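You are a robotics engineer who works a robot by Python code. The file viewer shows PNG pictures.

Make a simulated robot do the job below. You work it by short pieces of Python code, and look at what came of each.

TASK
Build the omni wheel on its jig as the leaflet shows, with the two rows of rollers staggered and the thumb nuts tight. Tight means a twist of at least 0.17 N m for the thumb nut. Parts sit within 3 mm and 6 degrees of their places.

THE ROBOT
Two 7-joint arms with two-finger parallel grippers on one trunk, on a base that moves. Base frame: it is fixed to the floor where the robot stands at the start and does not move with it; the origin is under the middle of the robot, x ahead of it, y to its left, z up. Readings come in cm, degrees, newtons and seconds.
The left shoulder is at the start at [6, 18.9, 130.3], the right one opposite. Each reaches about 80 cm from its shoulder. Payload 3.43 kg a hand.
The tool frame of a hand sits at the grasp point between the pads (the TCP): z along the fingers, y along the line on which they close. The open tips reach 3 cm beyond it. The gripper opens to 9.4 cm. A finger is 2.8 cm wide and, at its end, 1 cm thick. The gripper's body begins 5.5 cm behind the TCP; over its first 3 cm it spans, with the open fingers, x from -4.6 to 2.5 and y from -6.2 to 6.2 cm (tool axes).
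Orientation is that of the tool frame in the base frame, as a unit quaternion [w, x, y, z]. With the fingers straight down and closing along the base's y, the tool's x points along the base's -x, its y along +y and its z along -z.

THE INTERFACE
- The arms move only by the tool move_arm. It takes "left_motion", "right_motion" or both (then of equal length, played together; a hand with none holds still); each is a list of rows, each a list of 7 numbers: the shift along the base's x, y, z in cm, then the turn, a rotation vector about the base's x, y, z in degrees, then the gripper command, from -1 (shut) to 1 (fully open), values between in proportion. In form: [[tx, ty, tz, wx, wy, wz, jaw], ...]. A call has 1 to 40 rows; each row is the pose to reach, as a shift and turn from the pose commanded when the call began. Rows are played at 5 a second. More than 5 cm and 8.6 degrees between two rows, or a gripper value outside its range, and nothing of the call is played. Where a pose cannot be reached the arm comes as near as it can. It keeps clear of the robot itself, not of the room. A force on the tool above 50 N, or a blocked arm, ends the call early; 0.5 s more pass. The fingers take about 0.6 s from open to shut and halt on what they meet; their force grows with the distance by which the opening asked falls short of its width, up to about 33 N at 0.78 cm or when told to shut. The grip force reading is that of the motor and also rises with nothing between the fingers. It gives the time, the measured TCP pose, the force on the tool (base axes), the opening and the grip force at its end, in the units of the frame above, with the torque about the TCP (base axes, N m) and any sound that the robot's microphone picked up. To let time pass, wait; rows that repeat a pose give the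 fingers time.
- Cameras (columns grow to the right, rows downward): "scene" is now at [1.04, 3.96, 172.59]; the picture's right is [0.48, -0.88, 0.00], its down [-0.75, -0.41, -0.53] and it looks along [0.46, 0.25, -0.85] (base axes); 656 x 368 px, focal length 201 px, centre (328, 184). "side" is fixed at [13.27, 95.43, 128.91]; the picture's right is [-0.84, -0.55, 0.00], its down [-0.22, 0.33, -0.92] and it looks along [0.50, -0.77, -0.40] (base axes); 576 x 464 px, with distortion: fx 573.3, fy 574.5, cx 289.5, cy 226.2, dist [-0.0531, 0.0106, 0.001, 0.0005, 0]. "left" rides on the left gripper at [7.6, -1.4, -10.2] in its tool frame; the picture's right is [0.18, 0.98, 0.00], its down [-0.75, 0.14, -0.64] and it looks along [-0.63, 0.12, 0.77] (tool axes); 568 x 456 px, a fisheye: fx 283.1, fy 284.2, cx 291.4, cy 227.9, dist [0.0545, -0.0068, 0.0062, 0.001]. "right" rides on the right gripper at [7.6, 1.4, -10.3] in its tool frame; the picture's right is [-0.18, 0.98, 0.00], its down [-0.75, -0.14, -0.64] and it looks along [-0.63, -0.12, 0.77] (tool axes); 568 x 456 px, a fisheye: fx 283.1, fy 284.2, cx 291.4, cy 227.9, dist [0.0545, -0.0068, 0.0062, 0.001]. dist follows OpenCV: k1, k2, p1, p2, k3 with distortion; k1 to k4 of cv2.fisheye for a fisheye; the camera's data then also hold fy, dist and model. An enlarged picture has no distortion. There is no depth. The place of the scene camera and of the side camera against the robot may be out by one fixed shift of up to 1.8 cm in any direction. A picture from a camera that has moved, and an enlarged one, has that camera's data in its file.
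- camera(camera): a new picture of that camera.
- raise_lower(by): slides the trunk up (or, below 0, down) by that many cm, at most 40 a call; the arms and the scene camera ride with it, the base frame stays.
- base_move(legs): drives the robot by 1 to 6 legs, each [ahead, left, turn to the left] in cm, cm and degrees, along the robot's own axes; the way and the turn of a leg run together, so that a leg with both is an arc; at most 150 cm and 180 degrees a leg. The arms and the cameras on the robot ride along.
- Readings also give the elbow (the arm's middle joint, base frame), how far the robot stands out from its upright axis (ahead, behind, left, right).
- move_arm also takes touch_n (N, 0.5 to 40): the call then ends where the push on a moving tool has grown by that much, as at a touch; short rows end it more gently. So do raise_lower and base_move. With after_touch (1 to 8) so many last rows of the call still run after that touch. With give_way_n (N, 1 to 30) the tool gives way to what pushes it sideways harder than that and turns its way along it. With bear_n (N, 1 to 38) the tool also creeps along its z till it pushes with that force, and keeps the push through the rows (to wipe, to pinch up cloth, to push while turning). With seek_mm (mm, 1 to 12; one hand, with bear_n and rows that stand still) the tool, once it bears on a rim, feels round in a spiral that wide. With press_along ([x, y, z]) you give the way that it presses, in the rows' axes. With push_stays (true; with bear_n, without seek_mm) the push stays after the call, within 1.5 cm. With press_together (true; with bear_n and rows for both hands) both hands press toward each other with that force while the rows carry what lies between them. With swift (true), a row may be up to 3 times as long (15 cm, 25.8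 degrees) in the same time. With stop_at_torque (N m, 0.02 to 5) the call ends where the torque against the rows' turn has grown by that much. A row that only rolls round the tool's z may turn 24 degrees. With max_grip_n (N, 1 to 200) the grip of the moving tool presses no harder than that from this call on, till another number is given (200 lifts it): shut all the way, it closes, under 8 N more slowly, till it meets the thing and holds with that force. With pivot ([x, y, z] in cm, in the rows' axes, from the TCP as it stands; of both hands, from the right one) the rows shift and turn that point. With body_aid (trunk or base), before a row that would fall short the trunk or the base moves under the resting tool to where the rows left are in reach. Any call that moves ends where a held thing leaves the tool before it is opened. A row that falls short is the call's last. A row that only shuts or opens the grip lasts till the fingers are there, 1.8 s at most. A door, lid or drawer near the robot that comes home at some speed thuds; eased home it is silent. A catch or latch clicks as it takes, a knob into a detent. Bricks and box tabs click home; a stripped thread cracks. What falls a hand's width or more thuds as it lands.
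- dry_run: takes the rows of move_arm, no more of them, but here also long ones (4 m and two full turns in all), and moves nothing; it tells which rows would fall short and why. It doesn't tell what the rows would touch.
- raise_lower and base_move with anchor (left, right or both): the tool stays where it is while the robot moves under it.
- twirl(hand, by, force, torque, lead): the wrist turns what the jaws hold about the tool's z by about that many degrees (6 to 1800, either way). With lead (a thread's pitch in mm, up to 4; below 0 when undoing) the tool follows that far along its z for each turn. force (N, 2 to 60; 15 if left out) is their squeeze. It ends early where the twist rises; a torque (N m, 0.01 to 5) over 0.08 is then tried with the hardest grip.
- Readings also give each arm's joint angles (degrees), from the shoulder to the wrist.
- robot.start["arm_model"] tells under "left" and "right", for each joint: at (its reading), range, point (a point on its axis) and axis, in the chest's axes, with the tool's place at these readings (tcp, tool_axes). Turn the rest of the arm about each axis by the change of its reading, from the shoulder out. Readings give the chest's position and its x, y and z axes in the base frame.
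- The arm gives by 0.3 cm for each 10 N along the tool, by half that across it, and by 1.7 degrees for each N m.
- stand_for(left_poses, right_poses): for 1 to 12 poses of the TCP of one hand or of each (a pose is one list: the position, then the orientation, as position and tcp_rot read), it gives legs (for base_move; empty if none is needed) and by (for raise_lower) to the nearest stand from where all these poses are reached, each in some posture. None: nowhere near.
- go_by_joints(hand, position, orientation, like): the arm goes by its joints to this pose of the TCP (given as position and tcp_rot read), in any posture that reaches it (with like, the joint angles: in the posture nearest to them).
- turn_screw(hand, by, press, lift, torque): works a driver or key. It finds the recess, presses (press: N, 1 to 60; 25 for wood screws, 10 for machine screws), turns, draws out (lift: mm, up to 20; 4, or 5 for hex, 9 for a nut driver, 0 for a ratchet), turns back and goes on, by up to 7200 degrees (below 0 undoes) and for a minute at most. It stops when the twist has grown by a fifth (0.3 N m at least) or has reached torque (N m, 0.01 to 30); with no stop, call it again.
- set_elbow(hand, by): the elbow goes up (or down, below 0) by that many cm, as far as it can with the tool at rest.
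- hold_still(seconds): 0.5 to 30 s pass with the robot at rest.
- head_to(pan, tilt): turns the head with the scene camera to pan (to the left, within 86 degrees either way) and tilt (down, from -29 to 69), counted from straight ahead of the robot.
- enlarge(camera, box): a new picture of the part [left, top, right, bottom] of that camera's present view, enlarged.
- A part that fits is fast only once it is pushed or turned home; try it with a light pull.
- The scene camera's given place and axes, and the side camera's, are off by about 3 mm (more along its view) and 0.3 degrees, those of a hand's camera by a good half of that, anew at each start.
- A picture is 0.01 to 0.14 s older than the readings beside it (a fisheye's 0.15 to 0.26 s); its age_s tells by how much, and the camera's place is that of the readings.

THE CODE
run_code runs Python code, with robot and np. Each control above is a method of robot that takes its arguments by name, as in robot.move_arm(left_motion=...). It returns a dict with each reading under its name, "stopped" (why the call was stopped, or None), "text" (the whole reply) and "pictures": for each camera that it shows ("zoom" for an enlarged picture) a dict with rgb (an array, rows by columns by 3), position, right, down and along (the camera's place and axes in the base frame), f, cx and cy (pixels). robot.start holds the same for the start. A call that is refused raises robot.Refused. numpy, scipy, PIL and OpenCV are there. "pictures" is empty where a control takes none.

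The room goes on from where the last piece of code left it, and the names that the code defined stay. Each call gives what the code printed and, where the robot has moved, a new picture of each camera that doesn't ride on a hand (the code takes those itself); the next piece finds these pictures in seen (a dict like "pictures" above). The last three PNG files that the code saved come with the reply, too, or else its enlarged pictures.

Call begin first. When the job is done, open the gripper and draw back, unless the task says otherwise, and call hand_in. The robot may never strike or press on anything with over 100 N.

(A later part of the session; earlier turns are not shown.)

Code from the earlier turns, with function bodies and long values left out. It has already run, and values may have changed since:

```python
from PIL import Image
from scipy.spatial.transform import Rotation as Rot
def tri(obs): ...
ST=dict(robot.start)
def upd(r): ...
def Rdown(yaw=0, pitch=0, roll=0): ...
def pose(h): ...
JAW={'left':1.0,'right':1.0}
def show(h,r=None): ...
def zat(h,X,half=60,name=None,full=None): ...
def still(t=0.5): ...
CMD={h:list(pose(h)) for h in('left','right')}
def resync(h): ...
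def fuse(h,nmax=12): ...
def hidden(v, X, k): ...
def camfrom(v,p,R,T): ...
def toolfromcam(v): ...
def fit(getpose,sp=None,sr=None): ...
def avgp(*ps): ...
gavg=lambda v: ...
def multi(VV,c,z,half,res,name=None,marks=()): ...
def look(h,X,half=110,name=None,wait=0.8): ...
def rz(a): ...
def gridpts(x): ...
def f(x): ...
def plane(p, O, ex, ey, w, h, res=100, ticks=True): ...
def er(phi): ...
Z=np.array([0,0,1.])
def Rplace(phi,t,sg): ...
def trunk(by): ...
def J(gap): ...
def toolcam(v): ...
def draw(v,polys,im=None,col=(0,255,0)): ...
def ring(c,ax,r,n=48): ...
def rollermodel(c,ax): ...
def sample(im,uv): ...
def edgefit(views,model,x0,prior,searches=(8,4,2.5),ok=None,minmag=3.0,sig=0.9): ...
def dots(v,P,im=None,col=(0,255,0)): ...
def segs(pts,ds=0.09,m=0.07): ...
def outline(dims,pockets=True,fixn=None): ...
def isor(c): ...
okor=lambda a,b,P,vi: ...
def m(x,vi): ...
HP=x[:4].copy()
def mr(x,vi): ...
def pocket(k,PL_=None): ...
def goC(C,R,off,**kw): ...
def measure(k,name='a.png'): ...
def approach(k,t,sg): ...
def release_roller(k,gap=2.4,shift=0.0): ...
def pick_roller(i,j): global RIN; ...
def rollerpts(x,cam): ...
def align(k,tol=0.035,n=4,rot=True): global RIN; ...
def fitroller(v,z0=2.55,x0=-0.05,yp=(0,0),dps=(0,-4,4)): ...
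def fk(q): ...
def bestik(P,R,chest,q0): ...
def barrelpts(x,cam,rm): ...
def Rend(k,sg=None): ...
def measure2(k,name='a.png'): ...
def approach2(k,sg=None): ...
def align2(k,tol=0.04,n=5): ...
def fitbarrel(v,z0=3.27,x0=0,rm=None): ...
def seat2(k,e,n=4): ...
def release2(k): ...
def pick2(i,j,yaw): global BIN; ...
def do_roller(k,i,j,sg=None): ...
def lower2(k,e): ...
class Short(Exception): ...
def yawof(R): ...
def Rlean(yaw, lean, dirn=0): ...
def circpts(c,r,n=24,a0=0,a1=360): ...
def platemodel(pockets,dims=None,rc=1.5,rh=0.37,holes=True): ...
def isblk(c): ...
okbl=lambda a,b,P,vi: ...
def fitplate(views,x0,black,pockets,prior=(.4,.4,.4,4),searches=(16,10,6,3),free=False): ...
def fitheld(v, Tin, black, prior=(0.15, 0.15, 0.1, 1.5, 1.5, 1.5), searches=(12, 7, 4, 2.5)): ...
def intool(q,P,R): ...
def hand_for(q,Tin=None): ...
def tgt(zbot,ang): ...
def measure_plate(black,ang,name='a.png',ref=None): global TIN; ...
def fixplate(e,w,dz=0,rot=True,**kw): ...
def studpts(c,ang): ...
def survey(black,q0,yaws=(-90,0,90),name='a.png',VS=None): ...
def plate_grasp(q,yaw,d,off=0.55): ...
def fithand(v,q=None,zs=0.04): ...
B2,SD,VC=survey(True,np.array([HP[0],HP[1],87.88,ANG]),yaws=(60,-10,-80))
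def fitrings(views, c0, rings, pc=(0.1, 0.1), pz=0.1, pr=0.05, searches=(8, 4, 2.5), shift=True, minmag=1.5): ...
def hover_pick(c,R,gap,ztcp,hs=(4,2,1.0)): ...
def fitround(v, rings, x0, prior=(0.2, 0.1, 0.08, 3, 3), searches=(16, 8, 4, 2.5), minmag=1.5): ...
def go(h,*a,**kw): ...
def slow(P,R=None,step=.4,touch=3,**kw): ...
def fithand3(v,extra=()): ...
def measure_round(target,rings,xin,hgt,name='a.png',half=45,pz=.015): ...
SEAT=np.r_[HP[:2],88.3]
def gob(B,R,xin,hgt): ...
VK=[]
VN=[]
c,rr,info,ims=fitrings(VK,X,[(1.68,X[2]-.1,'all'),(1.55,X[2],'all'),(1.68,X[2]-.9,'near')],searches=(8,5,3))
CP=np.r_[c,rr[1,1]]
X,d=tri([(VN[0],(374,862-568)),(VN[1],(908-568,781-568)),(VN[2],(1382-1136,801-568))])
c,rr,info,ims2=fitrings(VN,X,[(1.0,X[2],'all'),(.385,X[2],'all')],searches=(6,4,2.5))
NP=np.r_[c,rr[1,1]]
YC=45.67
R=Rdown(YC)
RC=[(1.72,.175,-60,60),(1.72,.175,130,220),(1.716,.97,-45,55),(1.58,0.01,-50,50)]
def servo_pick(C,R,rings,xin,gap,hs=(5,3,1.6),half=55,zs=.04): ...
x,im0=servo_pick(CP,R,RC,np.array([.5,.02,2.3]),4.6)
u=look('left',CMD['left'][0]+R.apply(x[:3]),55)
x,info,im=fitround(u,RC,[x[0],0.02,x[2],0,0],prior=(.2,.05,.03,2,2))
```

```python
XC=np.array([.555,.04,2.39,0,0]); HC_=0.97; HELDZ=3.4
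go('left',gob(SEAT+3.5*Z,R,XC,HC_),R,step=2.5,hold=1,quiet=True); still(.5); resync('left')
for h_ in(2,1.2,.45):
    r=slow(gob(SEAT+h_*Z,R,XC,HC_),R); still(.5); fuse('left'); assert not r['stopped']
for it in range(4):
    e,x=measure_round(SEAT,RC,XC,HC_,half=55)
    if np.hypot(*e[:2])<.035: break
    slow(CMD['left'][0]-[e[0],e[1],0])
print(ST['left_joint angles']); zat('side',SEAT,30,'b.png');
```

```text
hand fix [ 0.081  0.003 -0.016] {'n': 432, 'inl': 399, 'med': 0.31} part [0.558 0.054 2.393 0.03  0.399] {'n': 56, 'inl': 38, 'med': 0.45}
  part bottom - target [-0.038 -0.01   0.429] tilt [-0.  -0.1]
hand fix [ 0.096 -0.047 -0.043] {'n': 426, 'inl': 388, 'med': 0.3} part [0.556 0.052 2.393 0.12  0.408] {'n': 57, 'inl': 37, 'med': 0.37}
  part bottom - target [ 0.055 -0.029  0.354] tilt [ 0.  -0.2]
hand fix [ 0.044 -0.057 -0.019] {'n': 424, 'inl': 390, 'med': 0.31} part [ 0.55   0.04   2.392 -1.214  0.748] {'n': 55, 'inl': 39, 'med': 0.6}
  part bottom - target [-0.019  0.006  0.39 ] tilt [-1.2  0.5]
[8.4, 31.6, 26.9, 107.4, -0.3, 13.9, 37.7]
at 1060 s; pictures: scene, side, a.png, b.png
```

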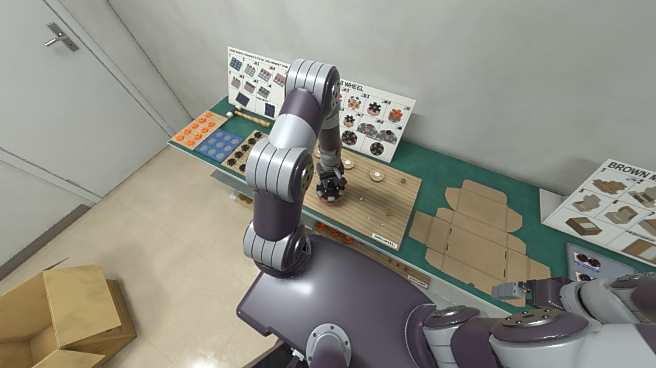

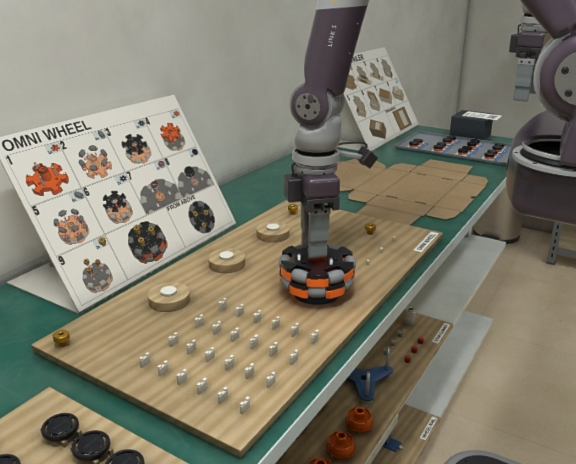

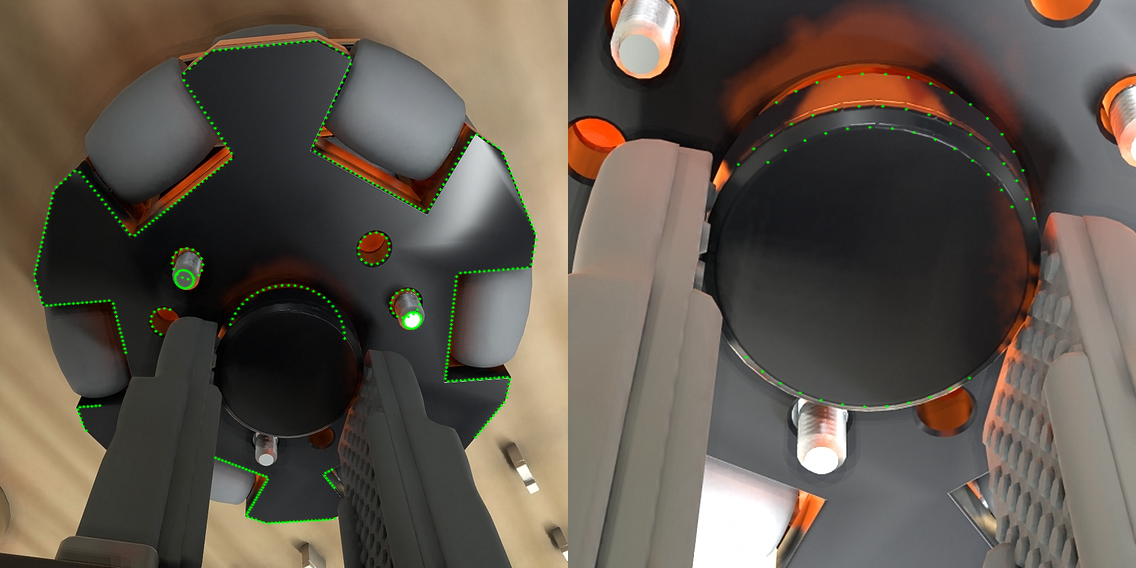

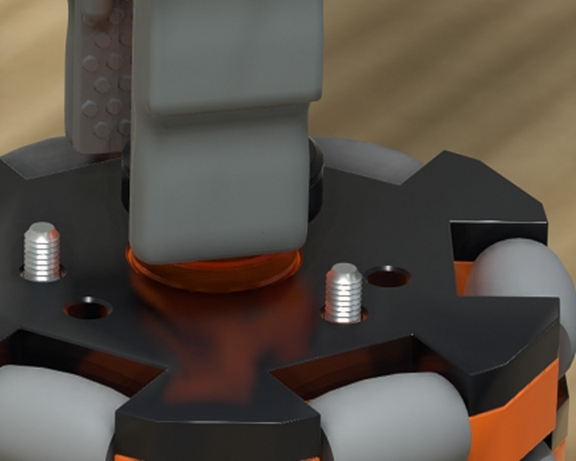

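```python
r=slow(CMD['left'][0]-[e[0],e[1],e[2]+0.5],step=.07,touch=3); show('left')
e,x=measure_round(SEAT,RC,XC,HC_,half=55); zat('side',SEAT,30,'b.png');
```

```text
left p [53.73 23.86 91.55] ypr [45.65 -0.26  0.02] F [-0.2, 1.0, 0.6] M [0.05, 0.02, 0.04] gap 3.29 g 22.7 stop: stopped in row 11 (left hand): the force on the tool changed by as much as was asked; the commanded pose now lies on the row's line, as far along as the tool got t 1062.3
left p [53.73 23.86 91.55] ypr [45.65 -0.26  0.02] F [-0.2, 1.0, 0.6] M [0.05, 0.02, 0.04] gap 3.29 g 22.7 stop: stopped in row 11 (left hand): the force on the tool changed by as much as was asked; the commanded pose now lies on the row's line, as far along as the tool got t 1062.3
hand fix [ 0.007 -0.079 -0.059] {'n': 433, 'inl': 402, 'med': 0.3} part [ 0.551  0.067  2.386 -0.764 -1.225] {'n': 54, 'inl': 27, 'med': 0.99}
  part bottom - target [ 0.022  0.013 -0.156] tilt [0.5 1.7]
at 1063 s; pictures: scene, side, a.png, b.png
```

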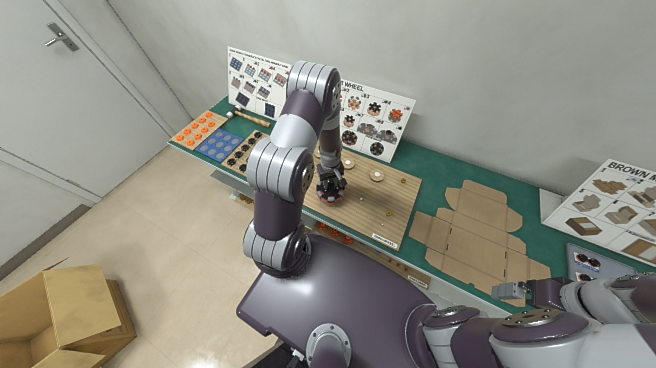

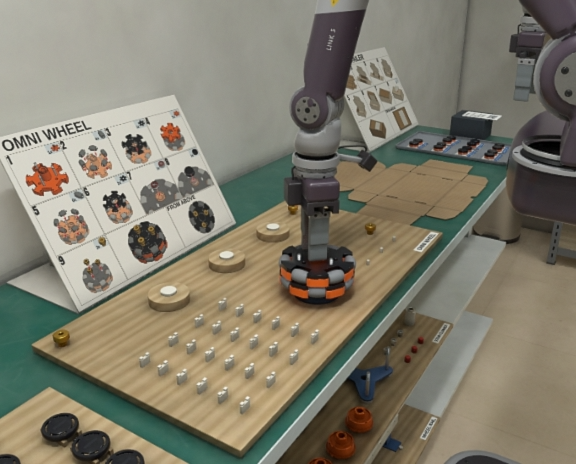

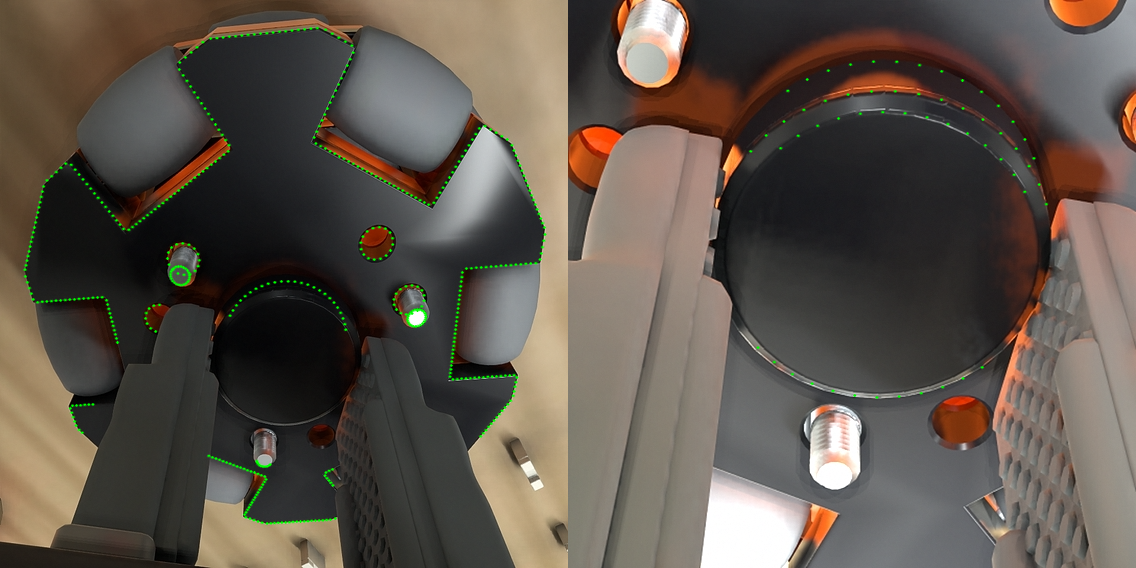

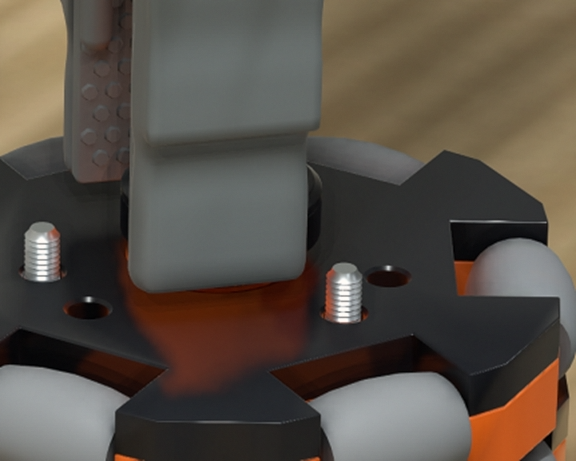

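```python
for f_ in (10,18):
    r=go('left',None,None,hold=8,bear_n=f_)
    print([l for l in r['text'].split('\n') if not l.startswith(('right','chest','head','trunk','robot','stands'))])
e,x=measure_round(SEAT,RC,XC,HC_,half=55,pz=.1); zat('side',SEAT,30,'b.png');
```

```text
['heard: snap']
left p [53.71 23.9  91.16] ypr [45.65 -0.26  0.02] F [-1.4, 2.1, 10.0] M [0.03, 0.13, -0.06] gap 3.29 g 22.1 stop: None t 1065.1
['time: 1065.1', 'left_position: [53.71, 23.9, 91.16]', 'left_tcp_rot: [0.002, -0.388, 0.922, 0.001]', 'left_contact_force: [-1.4, 2.1, 10.0]', 'left_mean force: [-0.56, 2.24, 6.98]', 'left_moment: [0.03, 0.13, -0.06]', 'left_finger_gap: 3.29', 'left_grasp_force: 22.1', 'left_joint angles: [8.4, 33.2, 27.4, 106.3, -0.6, 12.9, 37.9]', 'left_elbow: [44.29, 22.69, 137.46]', "left joints allow a turn about the tool's z of: [210.0, -130.0]", 'heard: snap']
left p [53.68 23.78 90.85] ypr [45.54 -0.26  0.02] F [-1.8, 3.4, 17.0] M [0.06, 0.17, -0.09] gap 3.31 g 22.8 stop: None t 1067.1
['time: 1067.1', 'left_position: [53.68, 23.78, 90.85]', 'left_tcp_rot: [0.002, -0.387, 0.922, 0.001]', 'left_contact_force: [-1.8, 3.4, 17.0]', 'left_mean force: [-1.23, 3.12, 15.15]', 'left_moment: [0.06, 0.17, -0.09]', 'left_finger_gap: 3.31', 'left_grasp_force: 22.8', 'left_joint angles: [8.3, 33.7, 27.5, 105.9, -0.8, 12.6, 38.1]', 'left_elbow: [44.4, 22.45, 137.02]', "left joints allow a turn about the tool's z of: [210.0, -130.0]"]
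hand fix [0.04  0.015 0.013] {'n': 439, 'inl': 395, 'med': 0.34} part [ 0.473  0.062  2.228 -1.046 -0.405] {'n': 53, 'inl': 34, 'med': 0.54}
  part bottom - target [ 0.074  0.147 -0.659] tilt [-0.2  1.4]
at 1068 s; pictures: scene, side, a.png, b.png
```

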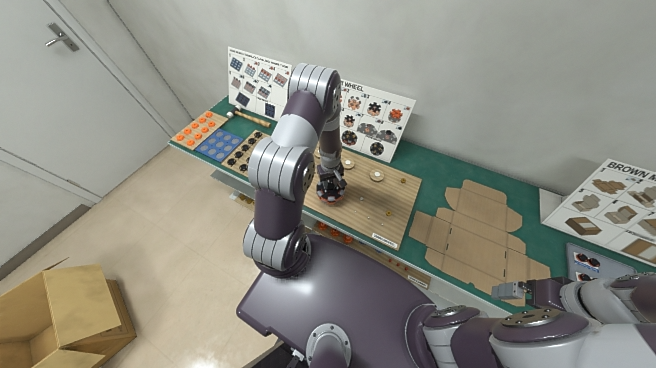

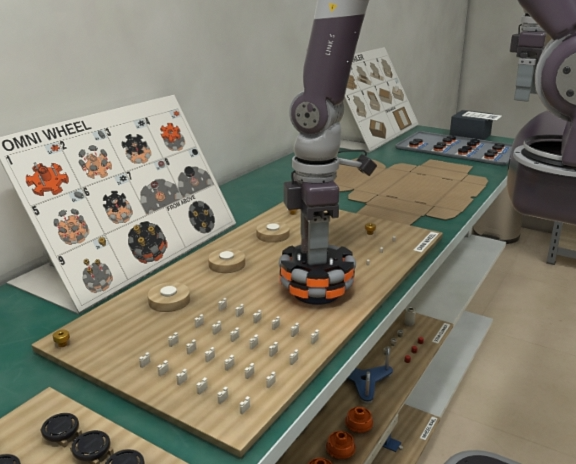

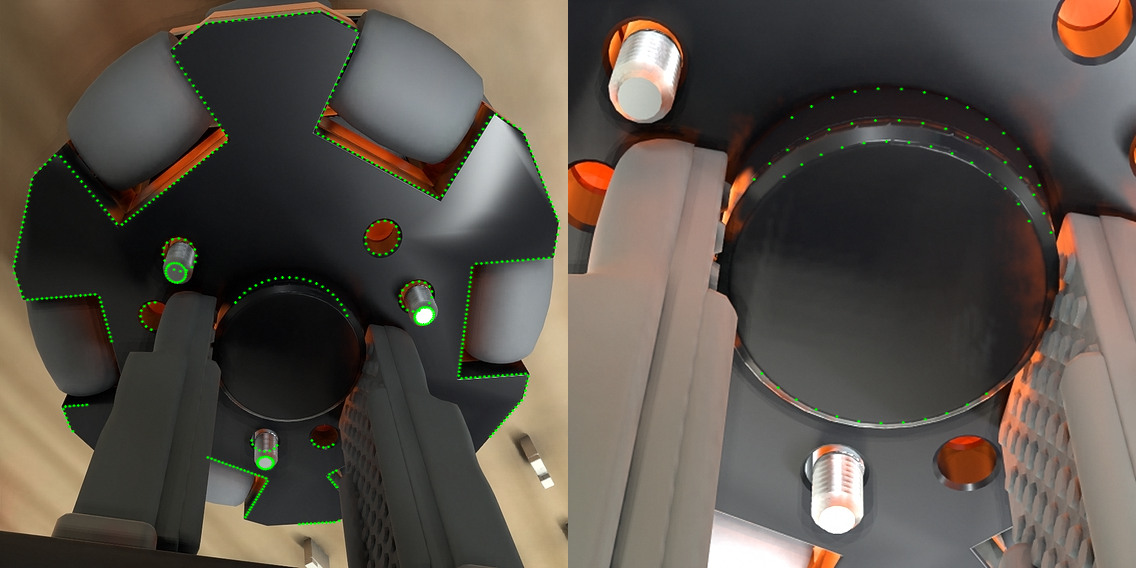

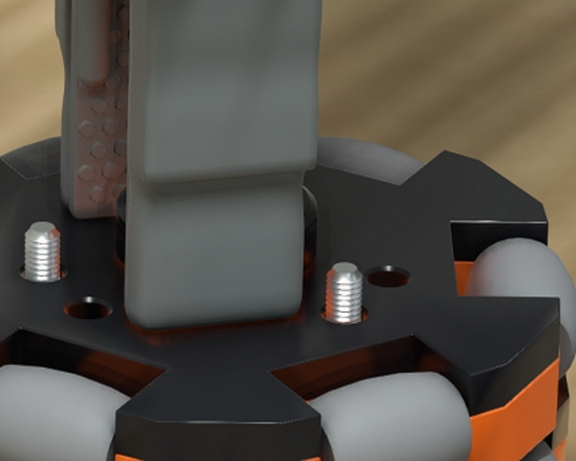

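```python
go('left',None,None,jaw=J(4.0),hold=3); still(.5)
go('left',CMD['left'][0]+[0,0,2],None,step=.4,quiet=True)
go('left',CMD['left'][0]+[0,0,5],None,step=2,hold=1); still(.5); resync('left')
zat('side',SEAT,25,'b.png')
B2,SD,VC=survey(True,B2,yaws=(60,-10,-80))
PL=B2.copy(); HP[:2]=SD[:2]; HP[3]=SD[2]
c,rr,info,ims=fitrings(VC,HP,[(1.72,88.7,'all'),(1.58,88.87,'all')],searches=(5,3,2),shift=False,pr=.01); print(c,rr,info)
```

```text
left p [53.76 23.74 90.97] ypr [45.54 -0.15  0.06] F [0.3, -0.6, 0.0] M [0.0, -0.04, -0.02] gap 4.0 g 0.0 stop: None t 1070.3
left p [53.42 23.67 97.23] ypr [45.54 -0.08 -0.41] F [0.8, 0.2, 0.2] M [0.04, 0.03, -0.01] gap 4.0 g 0.0 stop: None t 1073.3
plate [53.257 23.355 87.903 30.789] studs [53.249 23.406  0.657] {'n': 1833, 'inl': 1626, 'med': 0.23}
[53.259 23.408] [[ 1.704 88.887]
 [ 1.597 89.12 ]] {'n': 268, 'inl': 214, 'med': 0.36}
at 1082 s; pictures: scene, side, b.png, a.png
```

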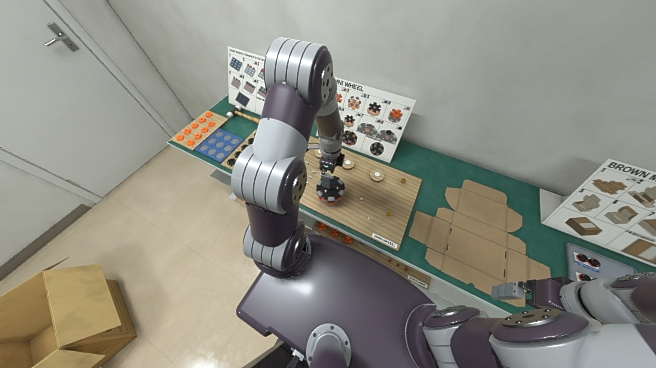

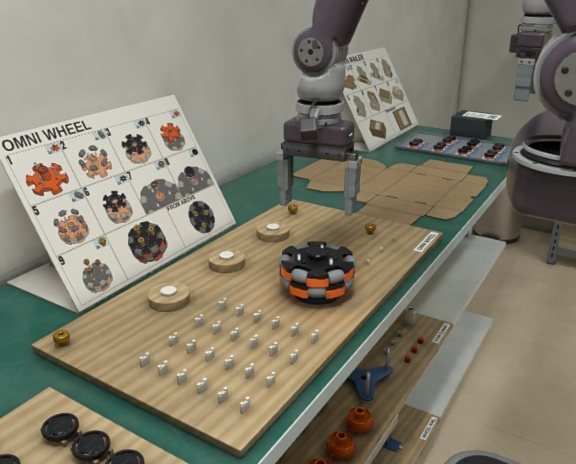

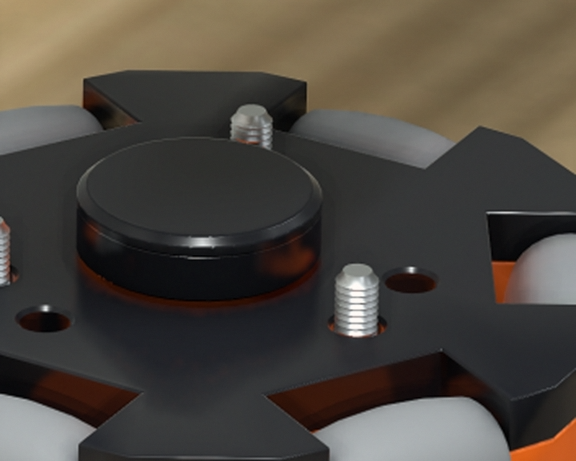

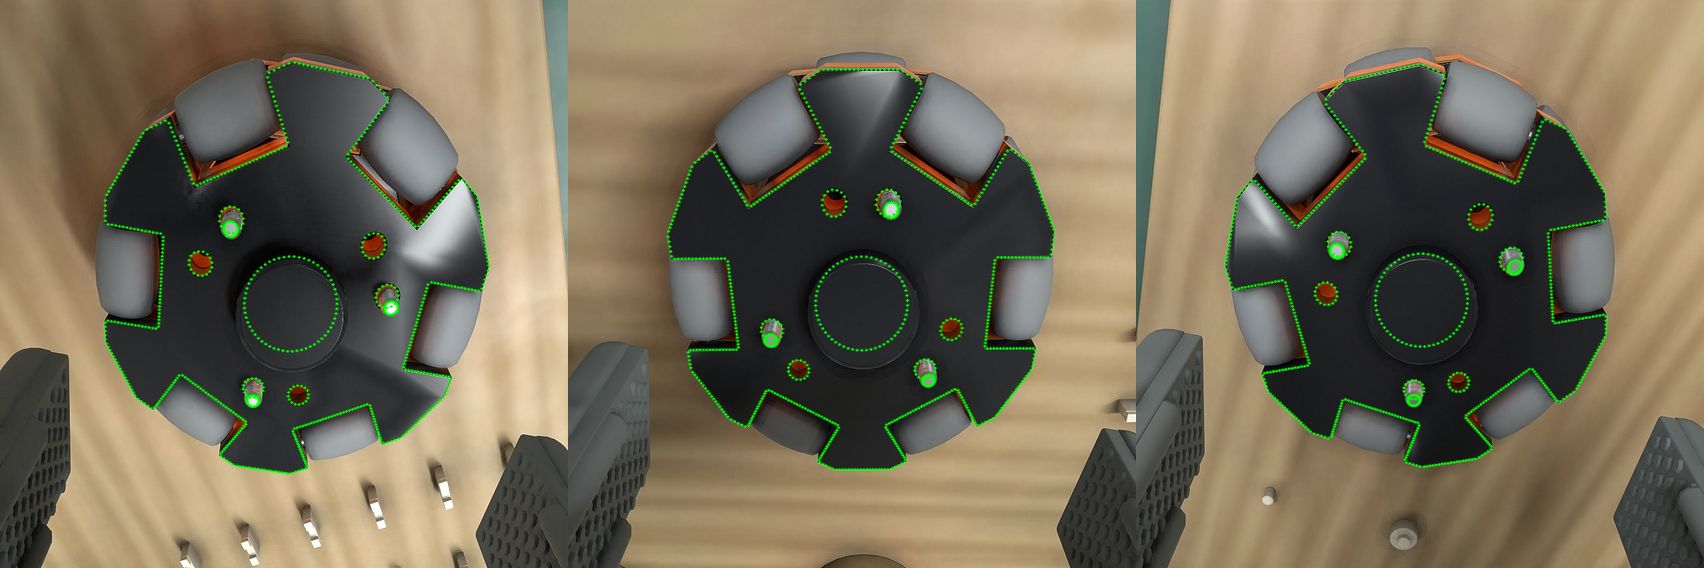

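```python
go('left',[HP[0],HP[1],95],Rdown(15.6),jaw=-1,hold=3,max_grip_n=10,quiet=True); still(.5); fuse('left')
slow([HP[0],HP[1],92.7]); r=slow([HP[0],HP[1],91.6],step=.07,touch=3)
for f_ in (6,15,30,6):
    r=go('left',None,None,hold=8,bear_n=f_)
    v=look('left',np.r_[HP[:2],87.9]-1.0*er(15.6),110,wait=0)
go('left',CMD['left'][0]+[0,0,3],None,step=.6,hold=1); still(.5); resync('left')
go('left',CMD['left'][0]+[0,0,3],None,hold=1)
zat('side',SEAT,25,'b.png');
```

```text
left p [53.29 23.41 92.02] ypr [15.98  0.21  0.15] F [-0.2, 0.5, -0.5] M [-0.03, -0.02, -0.03] gap 0.0 g 19.5 stop: stopped in row 14 (left hand): the force on the tool changed by as much as was asked; the commanded pose now lies on the row's line, as far along as the tool got t 1091.4
left p [53.32 23.39 91.99] ypr [15.98  0.21  0.15] F [-2.5, 0.8, 4.8] M [0.03, 0.03, 0.03] gap 0.0 g 19.1 stop: None t 1093.4
left p [53.31 23.39 91.98] ypr [15.98  0.08  0.24] F [-2.1, 1.9, 15.0] M [0.05, 0.07, -0.02] gap 0.0 g 19.1 stop: None t 1095.4
left p [53.24 23.45 91.93] ypr [15.98 -0.15  0.21] F [-2.4, 0.6, 30.3] M [-0.01, 0.09, 0.0] gap 0.0 g 19.8 stop: None t 1097.4
left p [53.26 23.46 91.96] ypr [16.1   0.21  0.15] F [-0.8, -2.5, 3.9] M [-0.09, 0.03, -0.01] gap 0.0 g 19.1 stop: None t 1099.4
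left p [53.42 23.32 94.78] ypr [16.1   0.1   0.13] F [-0.2, 0.3, 0.1] M [0.03, 0.06, -0.01] gap 0.0 g 19.4 stop: None t 1100.9
left p [53.44 23.4  97.64] ypr [16.1   0.21  0.15] F [-0.2, 0.6, 0.1] M [0.01, 0.01, -0.03] gap 0.0 g 19.4 stop: None t 1102.4
at 1102 s; pictures: scene, side, b.png
```

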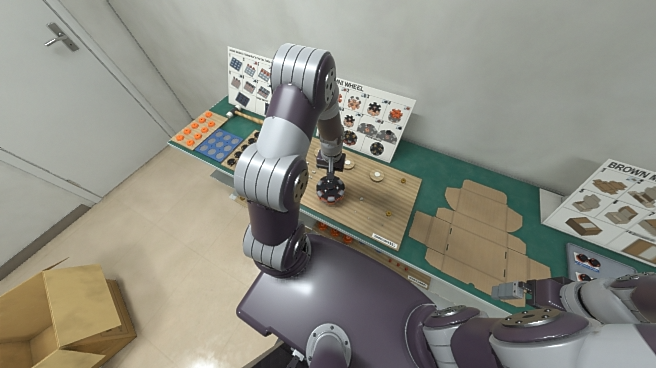

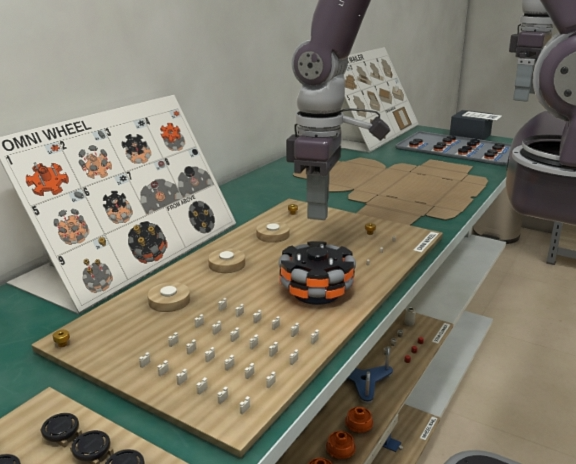

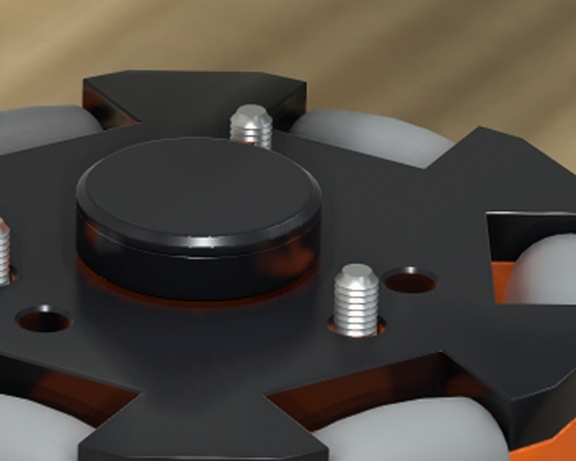

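```python
RN=[(1.013,0,-60,60),(1.013,0,130,220),(.4,0,0,360)]
go('left',[56,5,98],Rdown(90),jaw=J(3.4),quiet=True)
R=Rdown(90)
x,im0=servo_pick(NP,R,RN,np.array([0,.02,2.4]),3.4,hs=(5,3,1.3),half=45)
Image.fromarray(im0).save('a.png'); zat('side',NP,22,'b.png');
```

```text
hover [ 0.098  0.105  3.728 -0.059 -0.01 ] {'n': 80, 'inl': 80, 'med': 0.07} [-30.8, 47.8, 24.3, 85.3, 0.0, 22.4, 120.8]
seen off by [-0.07  -0.029 -0.013]
at grip [-0.073  0.03   2.453 -0.039 -0.019] {'n': 80, 'inl': 80, 'med': 0.1}
left p [55.93 -2.56 85.96] ypr [90.08  0.    0.  ] F [0.5, 0.4, -0.1] M [0.01, -0.02, 0.01] gap 3.39 g 0.2 stop: None t 1116.5
at 1117 s; pictures: scene, side, a.png, b.png
```

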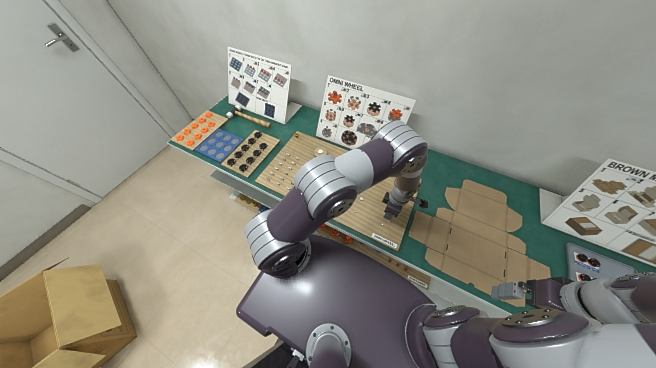

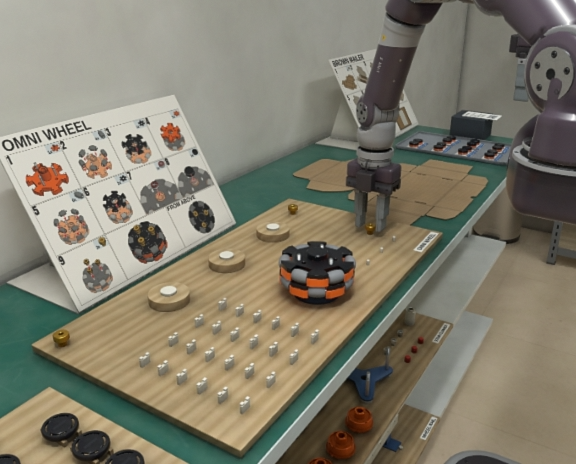

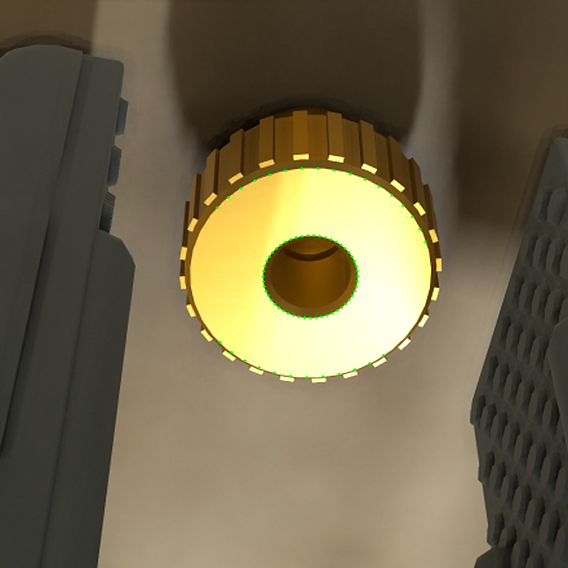

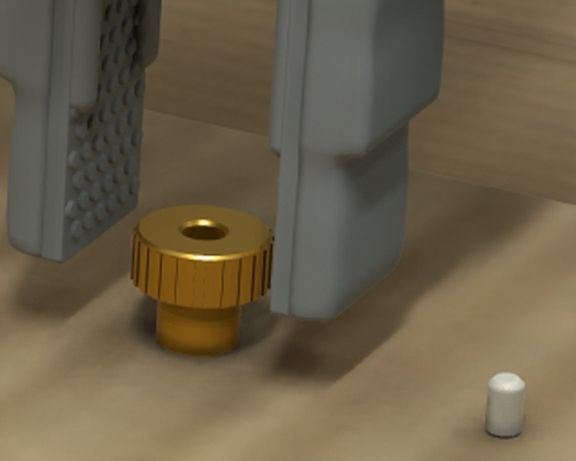

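```python
def center_nut(x,zt=2.2,n=4,tl=(0,0)):
    for it in range(n):
        if abs(x[0])<.04 and abs(x[1]-.025)<.07 and abs(x[2]-zt)<.1: break
        slow(CMD['left'][0]+CMD['left'][1].apply([x[0],x[1]-.025,x[2]-zt]),step=.1)
        u=look('left',CMD['left'][0]+CMD['left'][1].apply([0,0,zt]),45)
        x,info,im=fitround(u,RN,[0,.025,zt,*tl],prior=(.2,.2,.1,.3,.3),searches=(24,14,8,4,2.5)); print(x,info)
    return x
x=center_nut(x)
go('left',None,None,jaw=-1,hold=3,max_grip_n=20); still(.5)
slow(CMD['left'][0]+[0,0,1.5],step=.3)
go('left',CMD['left'][0]+[0,0,11],None,step=2,hold=1)
u=look('left',CMD['left'][0]+R.apply(x[:3]),45)
x,info,im=fitround(u,RN,[x[0],0.02,x[2],0,0],prior=(.2,.05,.1,3,3)); print(x,info); XN=x.copy()
Image.fromarray(im).save('a.png'); zat('side',CMD['left'][0]-3*Z,22,'b.png');
```

```text
[-0.043 -0.01   2.108  0.031 -0.036] {'n': 80, 'inl': 80, 'med': 0.1}
[0.046 0.034 2.223 0.042 0.059] {'n': 80, 'inl': 80, 'med': 0.09}
[0.05  0.037 2.21  0.036 0.036] {'n': 80, 'inl': 80, 'med': 0.13}
[ 0.002 -0.009  2.219  0.042  0.035] {'n': 80, 'inl': 80, 'med': 0.12}
left p [55.94 -2.65 85.65] ypr [90.16 -0.24  0.4 ] F [-1.2, -0.2, 2.3] M [0.02, 0.0, -0.01] gap 2.07 g 19.5 stop: None t 1124.3
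left p [56.04 -2.55 98.17] ypr [90.16 -0.16 -0.  ] F [-0.2, 0.2, -0.4] M [0.0, 0.0, -0.02] gap 2.07 g 19.2 stop: None t 1127.9
[-0.041  0.023  2.236 -0.426  0.586] {'n': 78, 'inl': 78, 'med': 0.11}
at 1129 s; pictures: scene, side, a.png, b.png
```

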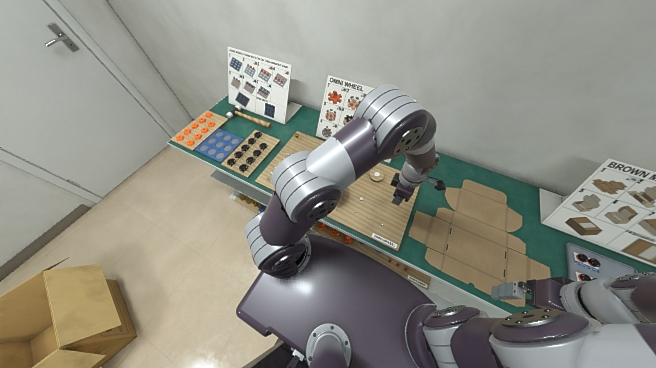

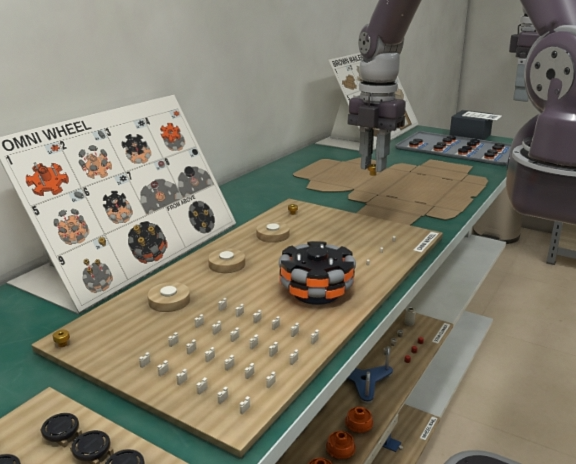

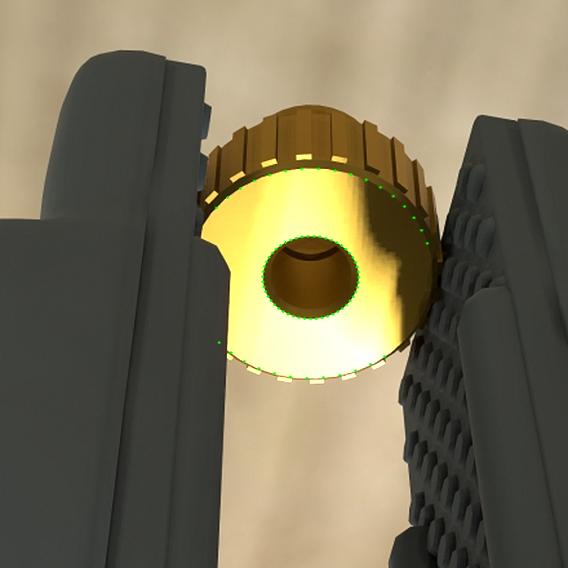

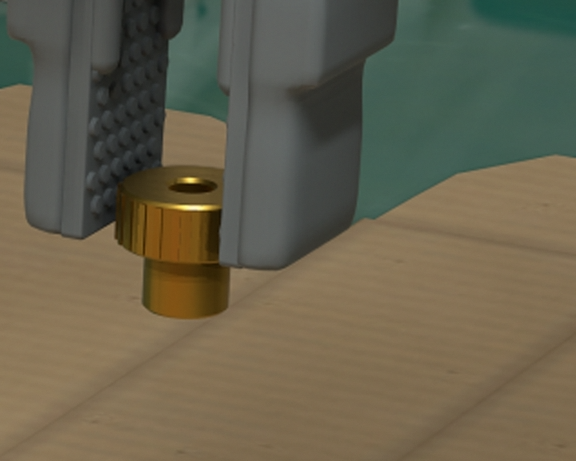

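```python
def stud(an): return np.r_[HP[:2],88.8]+3.009*er(HP[3]+an)
def gon(B,R,xin): return np.array(B)-R.apply(xin[:3]+Rot.from_rotvec([xin[3],xin[4],0],degrees=True).apply([0,0,2.0]))
def nut_over(an,yaw):
    global HELDZ
    HELDZ=4.3; S=stud(an); R=Rdown(yaw)
    go('left',gon(S+4*Z,R,XN),R,step=2.5,hold=1,quiet=True); still(.5); resync('left')
    for h_ in(2.5,1.2,.25):
        r=slow(gon(S+h_*Z,R,XN),R); still(.5); fuse('left'); assert not r['stopped']
    for it in range(5):
        e,x=measure_round(S,RN,XN,2.0)
        if np.hypot(*e[:2])<.035: break
        slow(CMD['left'][0]-[e[0]*.9,e[1]*.9,0])
    print(ST['left_joint angles']); zat('side',S,18,'b.png'); return e
go('left',[56,15,99],Rdown(110),quiet=True); trunk(-3)
e=nut_over(285,160)
```

```text
chest [14.37, -0.05, 116.38] None
hand fix [ 0.004 -0.098 -0.005] {'n': 336, 'inl': 265, 'med': 0.27} part [-0.04   0.022  2.235 -0.533  0.502] {'n': 74, 'inl': 62, 'med': 0.14}
  part bottom - target [-0.084 -0.022  0.241] tilt [ 0.2 -0.7]
hand fix [ 0.03  -0.02  -0.051] {'n': 337, 'inl': 263, 'med': 0.29} part [-0.04   0.022  2.235 -0.51   0.514] {'n': 73, 'inl': 64, 'med': 0.15}
  part bottom - target [0.083 0.03  0.184] tilt [ 0.2 -0.8]
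hand fix [ 0.048  0.002 -0.033] {'n': 332, 'inl': 259, 'med': 0.29} part [-0.04   0.023  2.235 -0.479  0.478] {'n': 75, 'inl': 64, 'med': 0.16}
  part bottom - target [0.033 0.044 0.203] tilt [ 0.2 -0.7]
hand fix [-0.075 -0.065 -0.005] {'n': 327, 'inl': 258, 'med': 0.28} part [-0.042  0.022  2.235 -0.522  0.437] {'n': 72, 'inl': 63, 'med': 0.11}
  part bottom - target [-0.061 -0.076  0.209] tilt [ 0.1 -0.7]
hand fix [-0.031  0.02  -0.006] {'n': 341, 'inl': 265, 'med': 0.34} part [-0.041  0.023  2.235 -0.518  0.455] {'n': 73, 'inl': 63, 'med': 0.14}
  part bottom - target [-0.022 -0.015  0.227] tilt [ 0.1 -0.7]
[2.9, 24.0, 27.5, 107.9, 0.2, 20.7, 157.0]
at 1146 s; pictures: scene, side, a.png, b.png
```

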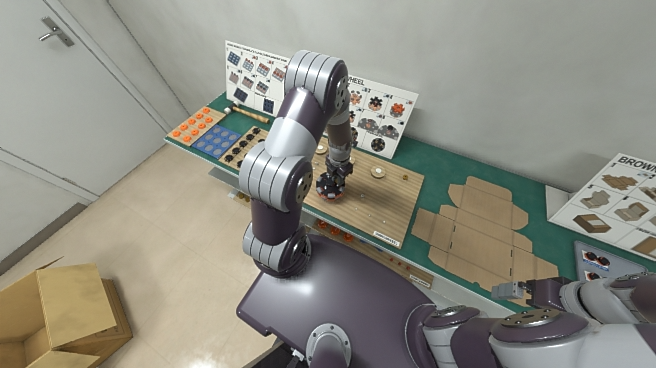

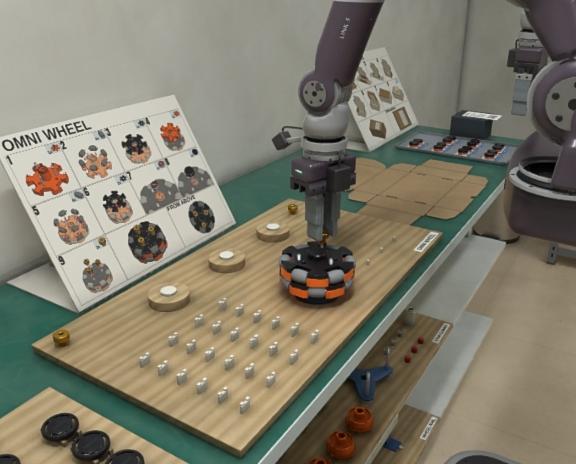

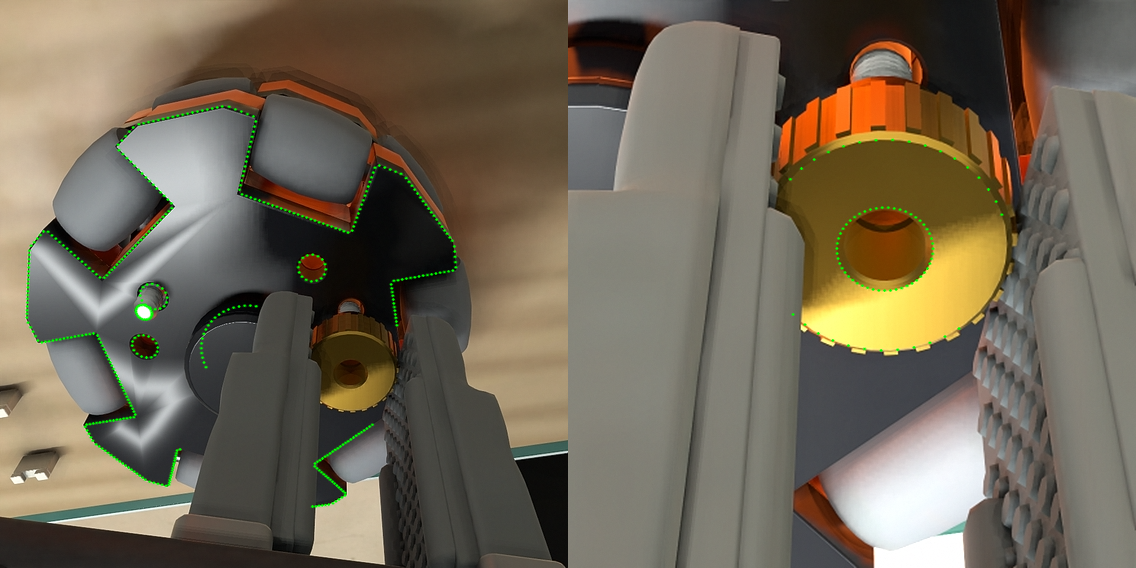

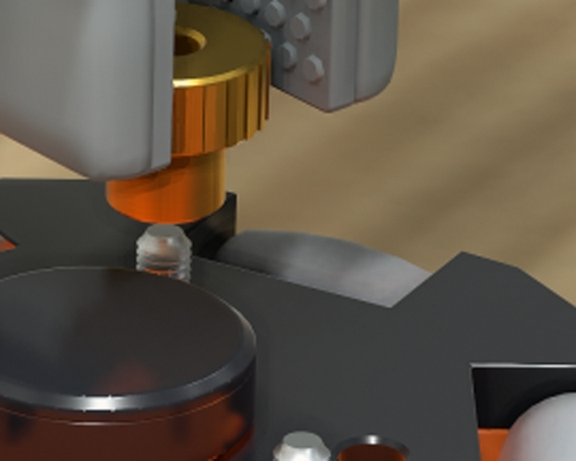

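```python
S=stud(285)
r=slow(CMD['left'][0]-[e[0]*.5,e[1]*.5,e[2]+0.7],step=.07,touch=3); show('left')
e,x=measure_round(S,RN,XN,2.0); zat('side',S,18,'b.png');
```

```text
left p [54.   20.58 92.44] ypr [160.08  -0.11   0.02] F [-0.4, 1.9, -0.5] M [0.04, 0.0, 0.02] gap 2.07 g 19.4 stop: stopped in row 15 (left hand): the force on the tool changed by as much as was asked; the commanded pose now lies on the row's line, as far along as the tool got t 1149.3
left p [54.   20.58 92.44] ypr [160.08  -0.11   0.02] F [-0.4, 1.9, -0.5] M [0.04, 0.0, 0.02] gap 2.07 g 19.4 stop: stopped in row 15 (left hand): the force on the tool changed by as much as was asked; the commanded pose now lies on the row's line, as far along as the tool got t 1149.3
hand fix [ 0.05  -0.091 -0.043] {'n': 321, 'inl': 256, 'med': 0.28} part [-0.037  0.026  2.235 -0.089  0.228] {'n': 78, 'inl': 68, 'med': 0.17}
  part bottom - target [-0.019 -0.009 -0.648] tilt [ 0.1 -0.2]
at 1150 s; pictures: scene, side, a.png, b.png
```

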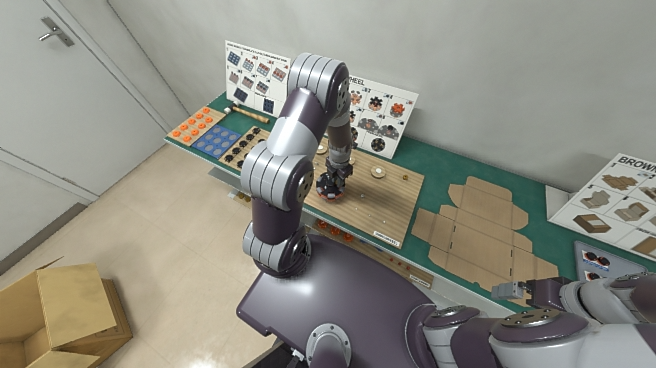

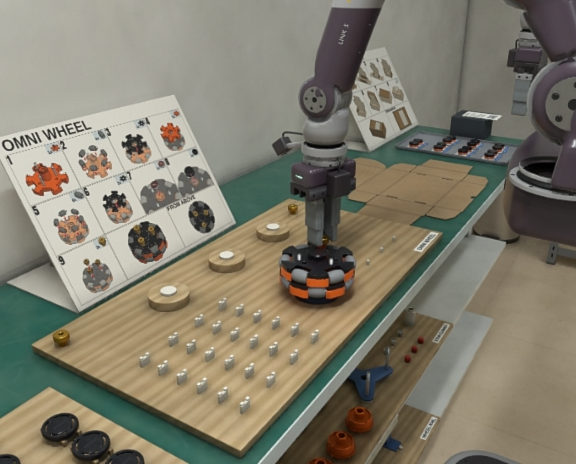

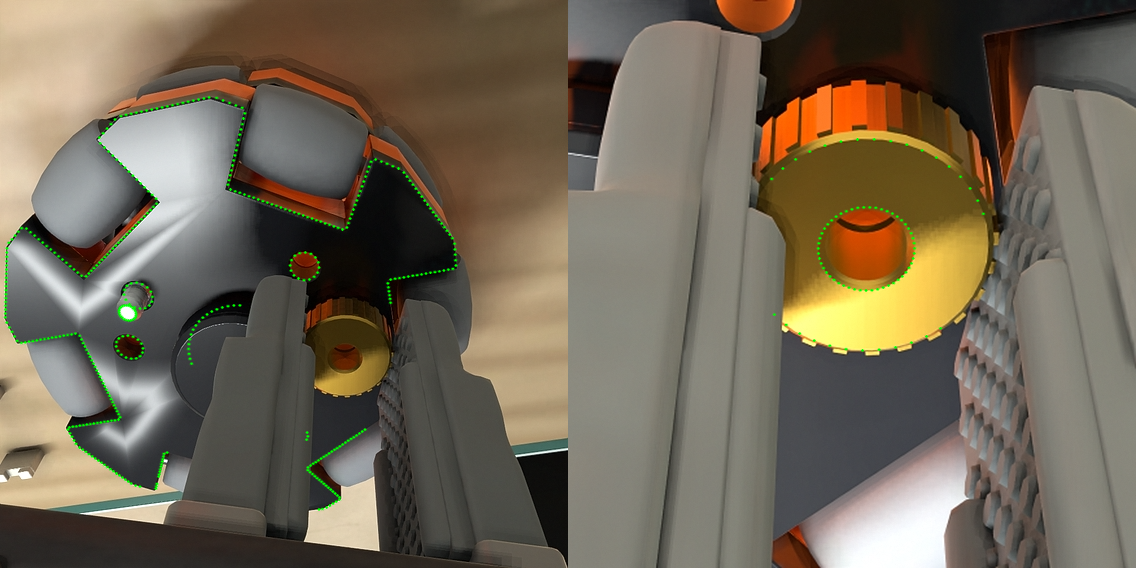

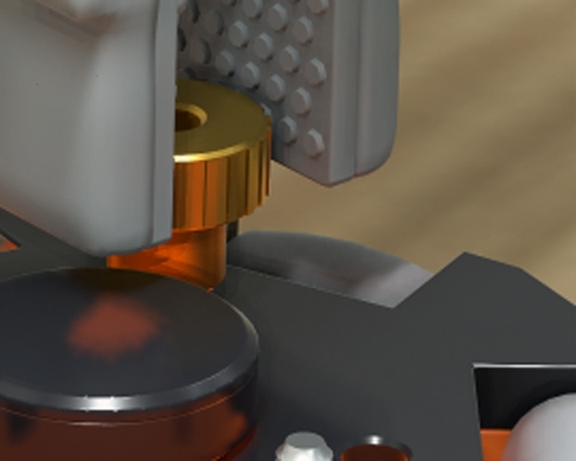

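```python
def brief(r): print([l for l in r['text'].split('\n') if not l.startswith(('right','chest','head','trunk','robot','stands','left_elbow'))])
def spin(deg,stepdeg=12,hold=1,**kw):
    n=int(np.ceil(abs(deg)/stepdeg)); ax=CMD['left'][1].apply([0,0,1])
    rows=[[0,0,0,*[float(a) for a in ax*deg*i/n],JAW['left']] for i in range(1,n+1)]; rows+=[rows[-1]]*hold
    r=upd(robot.move_arm(left_motion=rows,**kw)); resync('left'); brief(r); return r
r=spin(150,bear_n=4,stop_at_torque=0.12)
if not r['stopped']: r=spin(150,bear_n=4,stop_at_torque=0.12)
e,x=measure_round(S,RN,XN,2.0); zat('side',S,18,'b.png');
```

```text
['time: 1153.2', 'left_position: [54.01, 20.59, 92.39]', 'left_tcp_rot: [-0.001, -0.083, 0.997, -0.001]', 'left_contact_force: [0.3, -0.2, 3.7]', 'left_moment: [0.0, 0.04, 0.02]', 'left_finger_gap: 2.07', 'left_grasp_force: 19.0', 'left_joint angles: [2.9, 24.5, 29.4, 106.5, 0.5, 19.5, 6.2]', "left joints allow a turn about the tool's z of: [180.0, -160.0]"]
['time: 1156.2', 'left_position: [54.05, 20.61, 92.37]', 'left_tcp_rot: [0.001, 0.94, 0.34, 0.0]', 'left_contact_force: [0.6, 1.8, 4.0]', 'left_moment: [0.09, -0.01, 0.01]', 'left_finger_gap: 2.07', 'left_grasp_force: 18.5', 'left_joint angles: [2.9, 23.9, 30.6, 105.8, 0.6, 19.6, -143.8]', "left joints allow a turn about the tool's z of: [30.0, -310.0]"]
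hand fix [ 0.044 -0.096 -0.042] {'n': 420, 'inl': 363, 'med': 0.29} part [-0.045  0.027  2.235  0.041  0.282] {'n': 80, 'inl': 70, 'med': 0.12}
  part bottom - target [-0.014 -0.025 -0.755] tilt [0.3 0. ]
at 1157 s; pictures: scene, side, a.png, b.png
```

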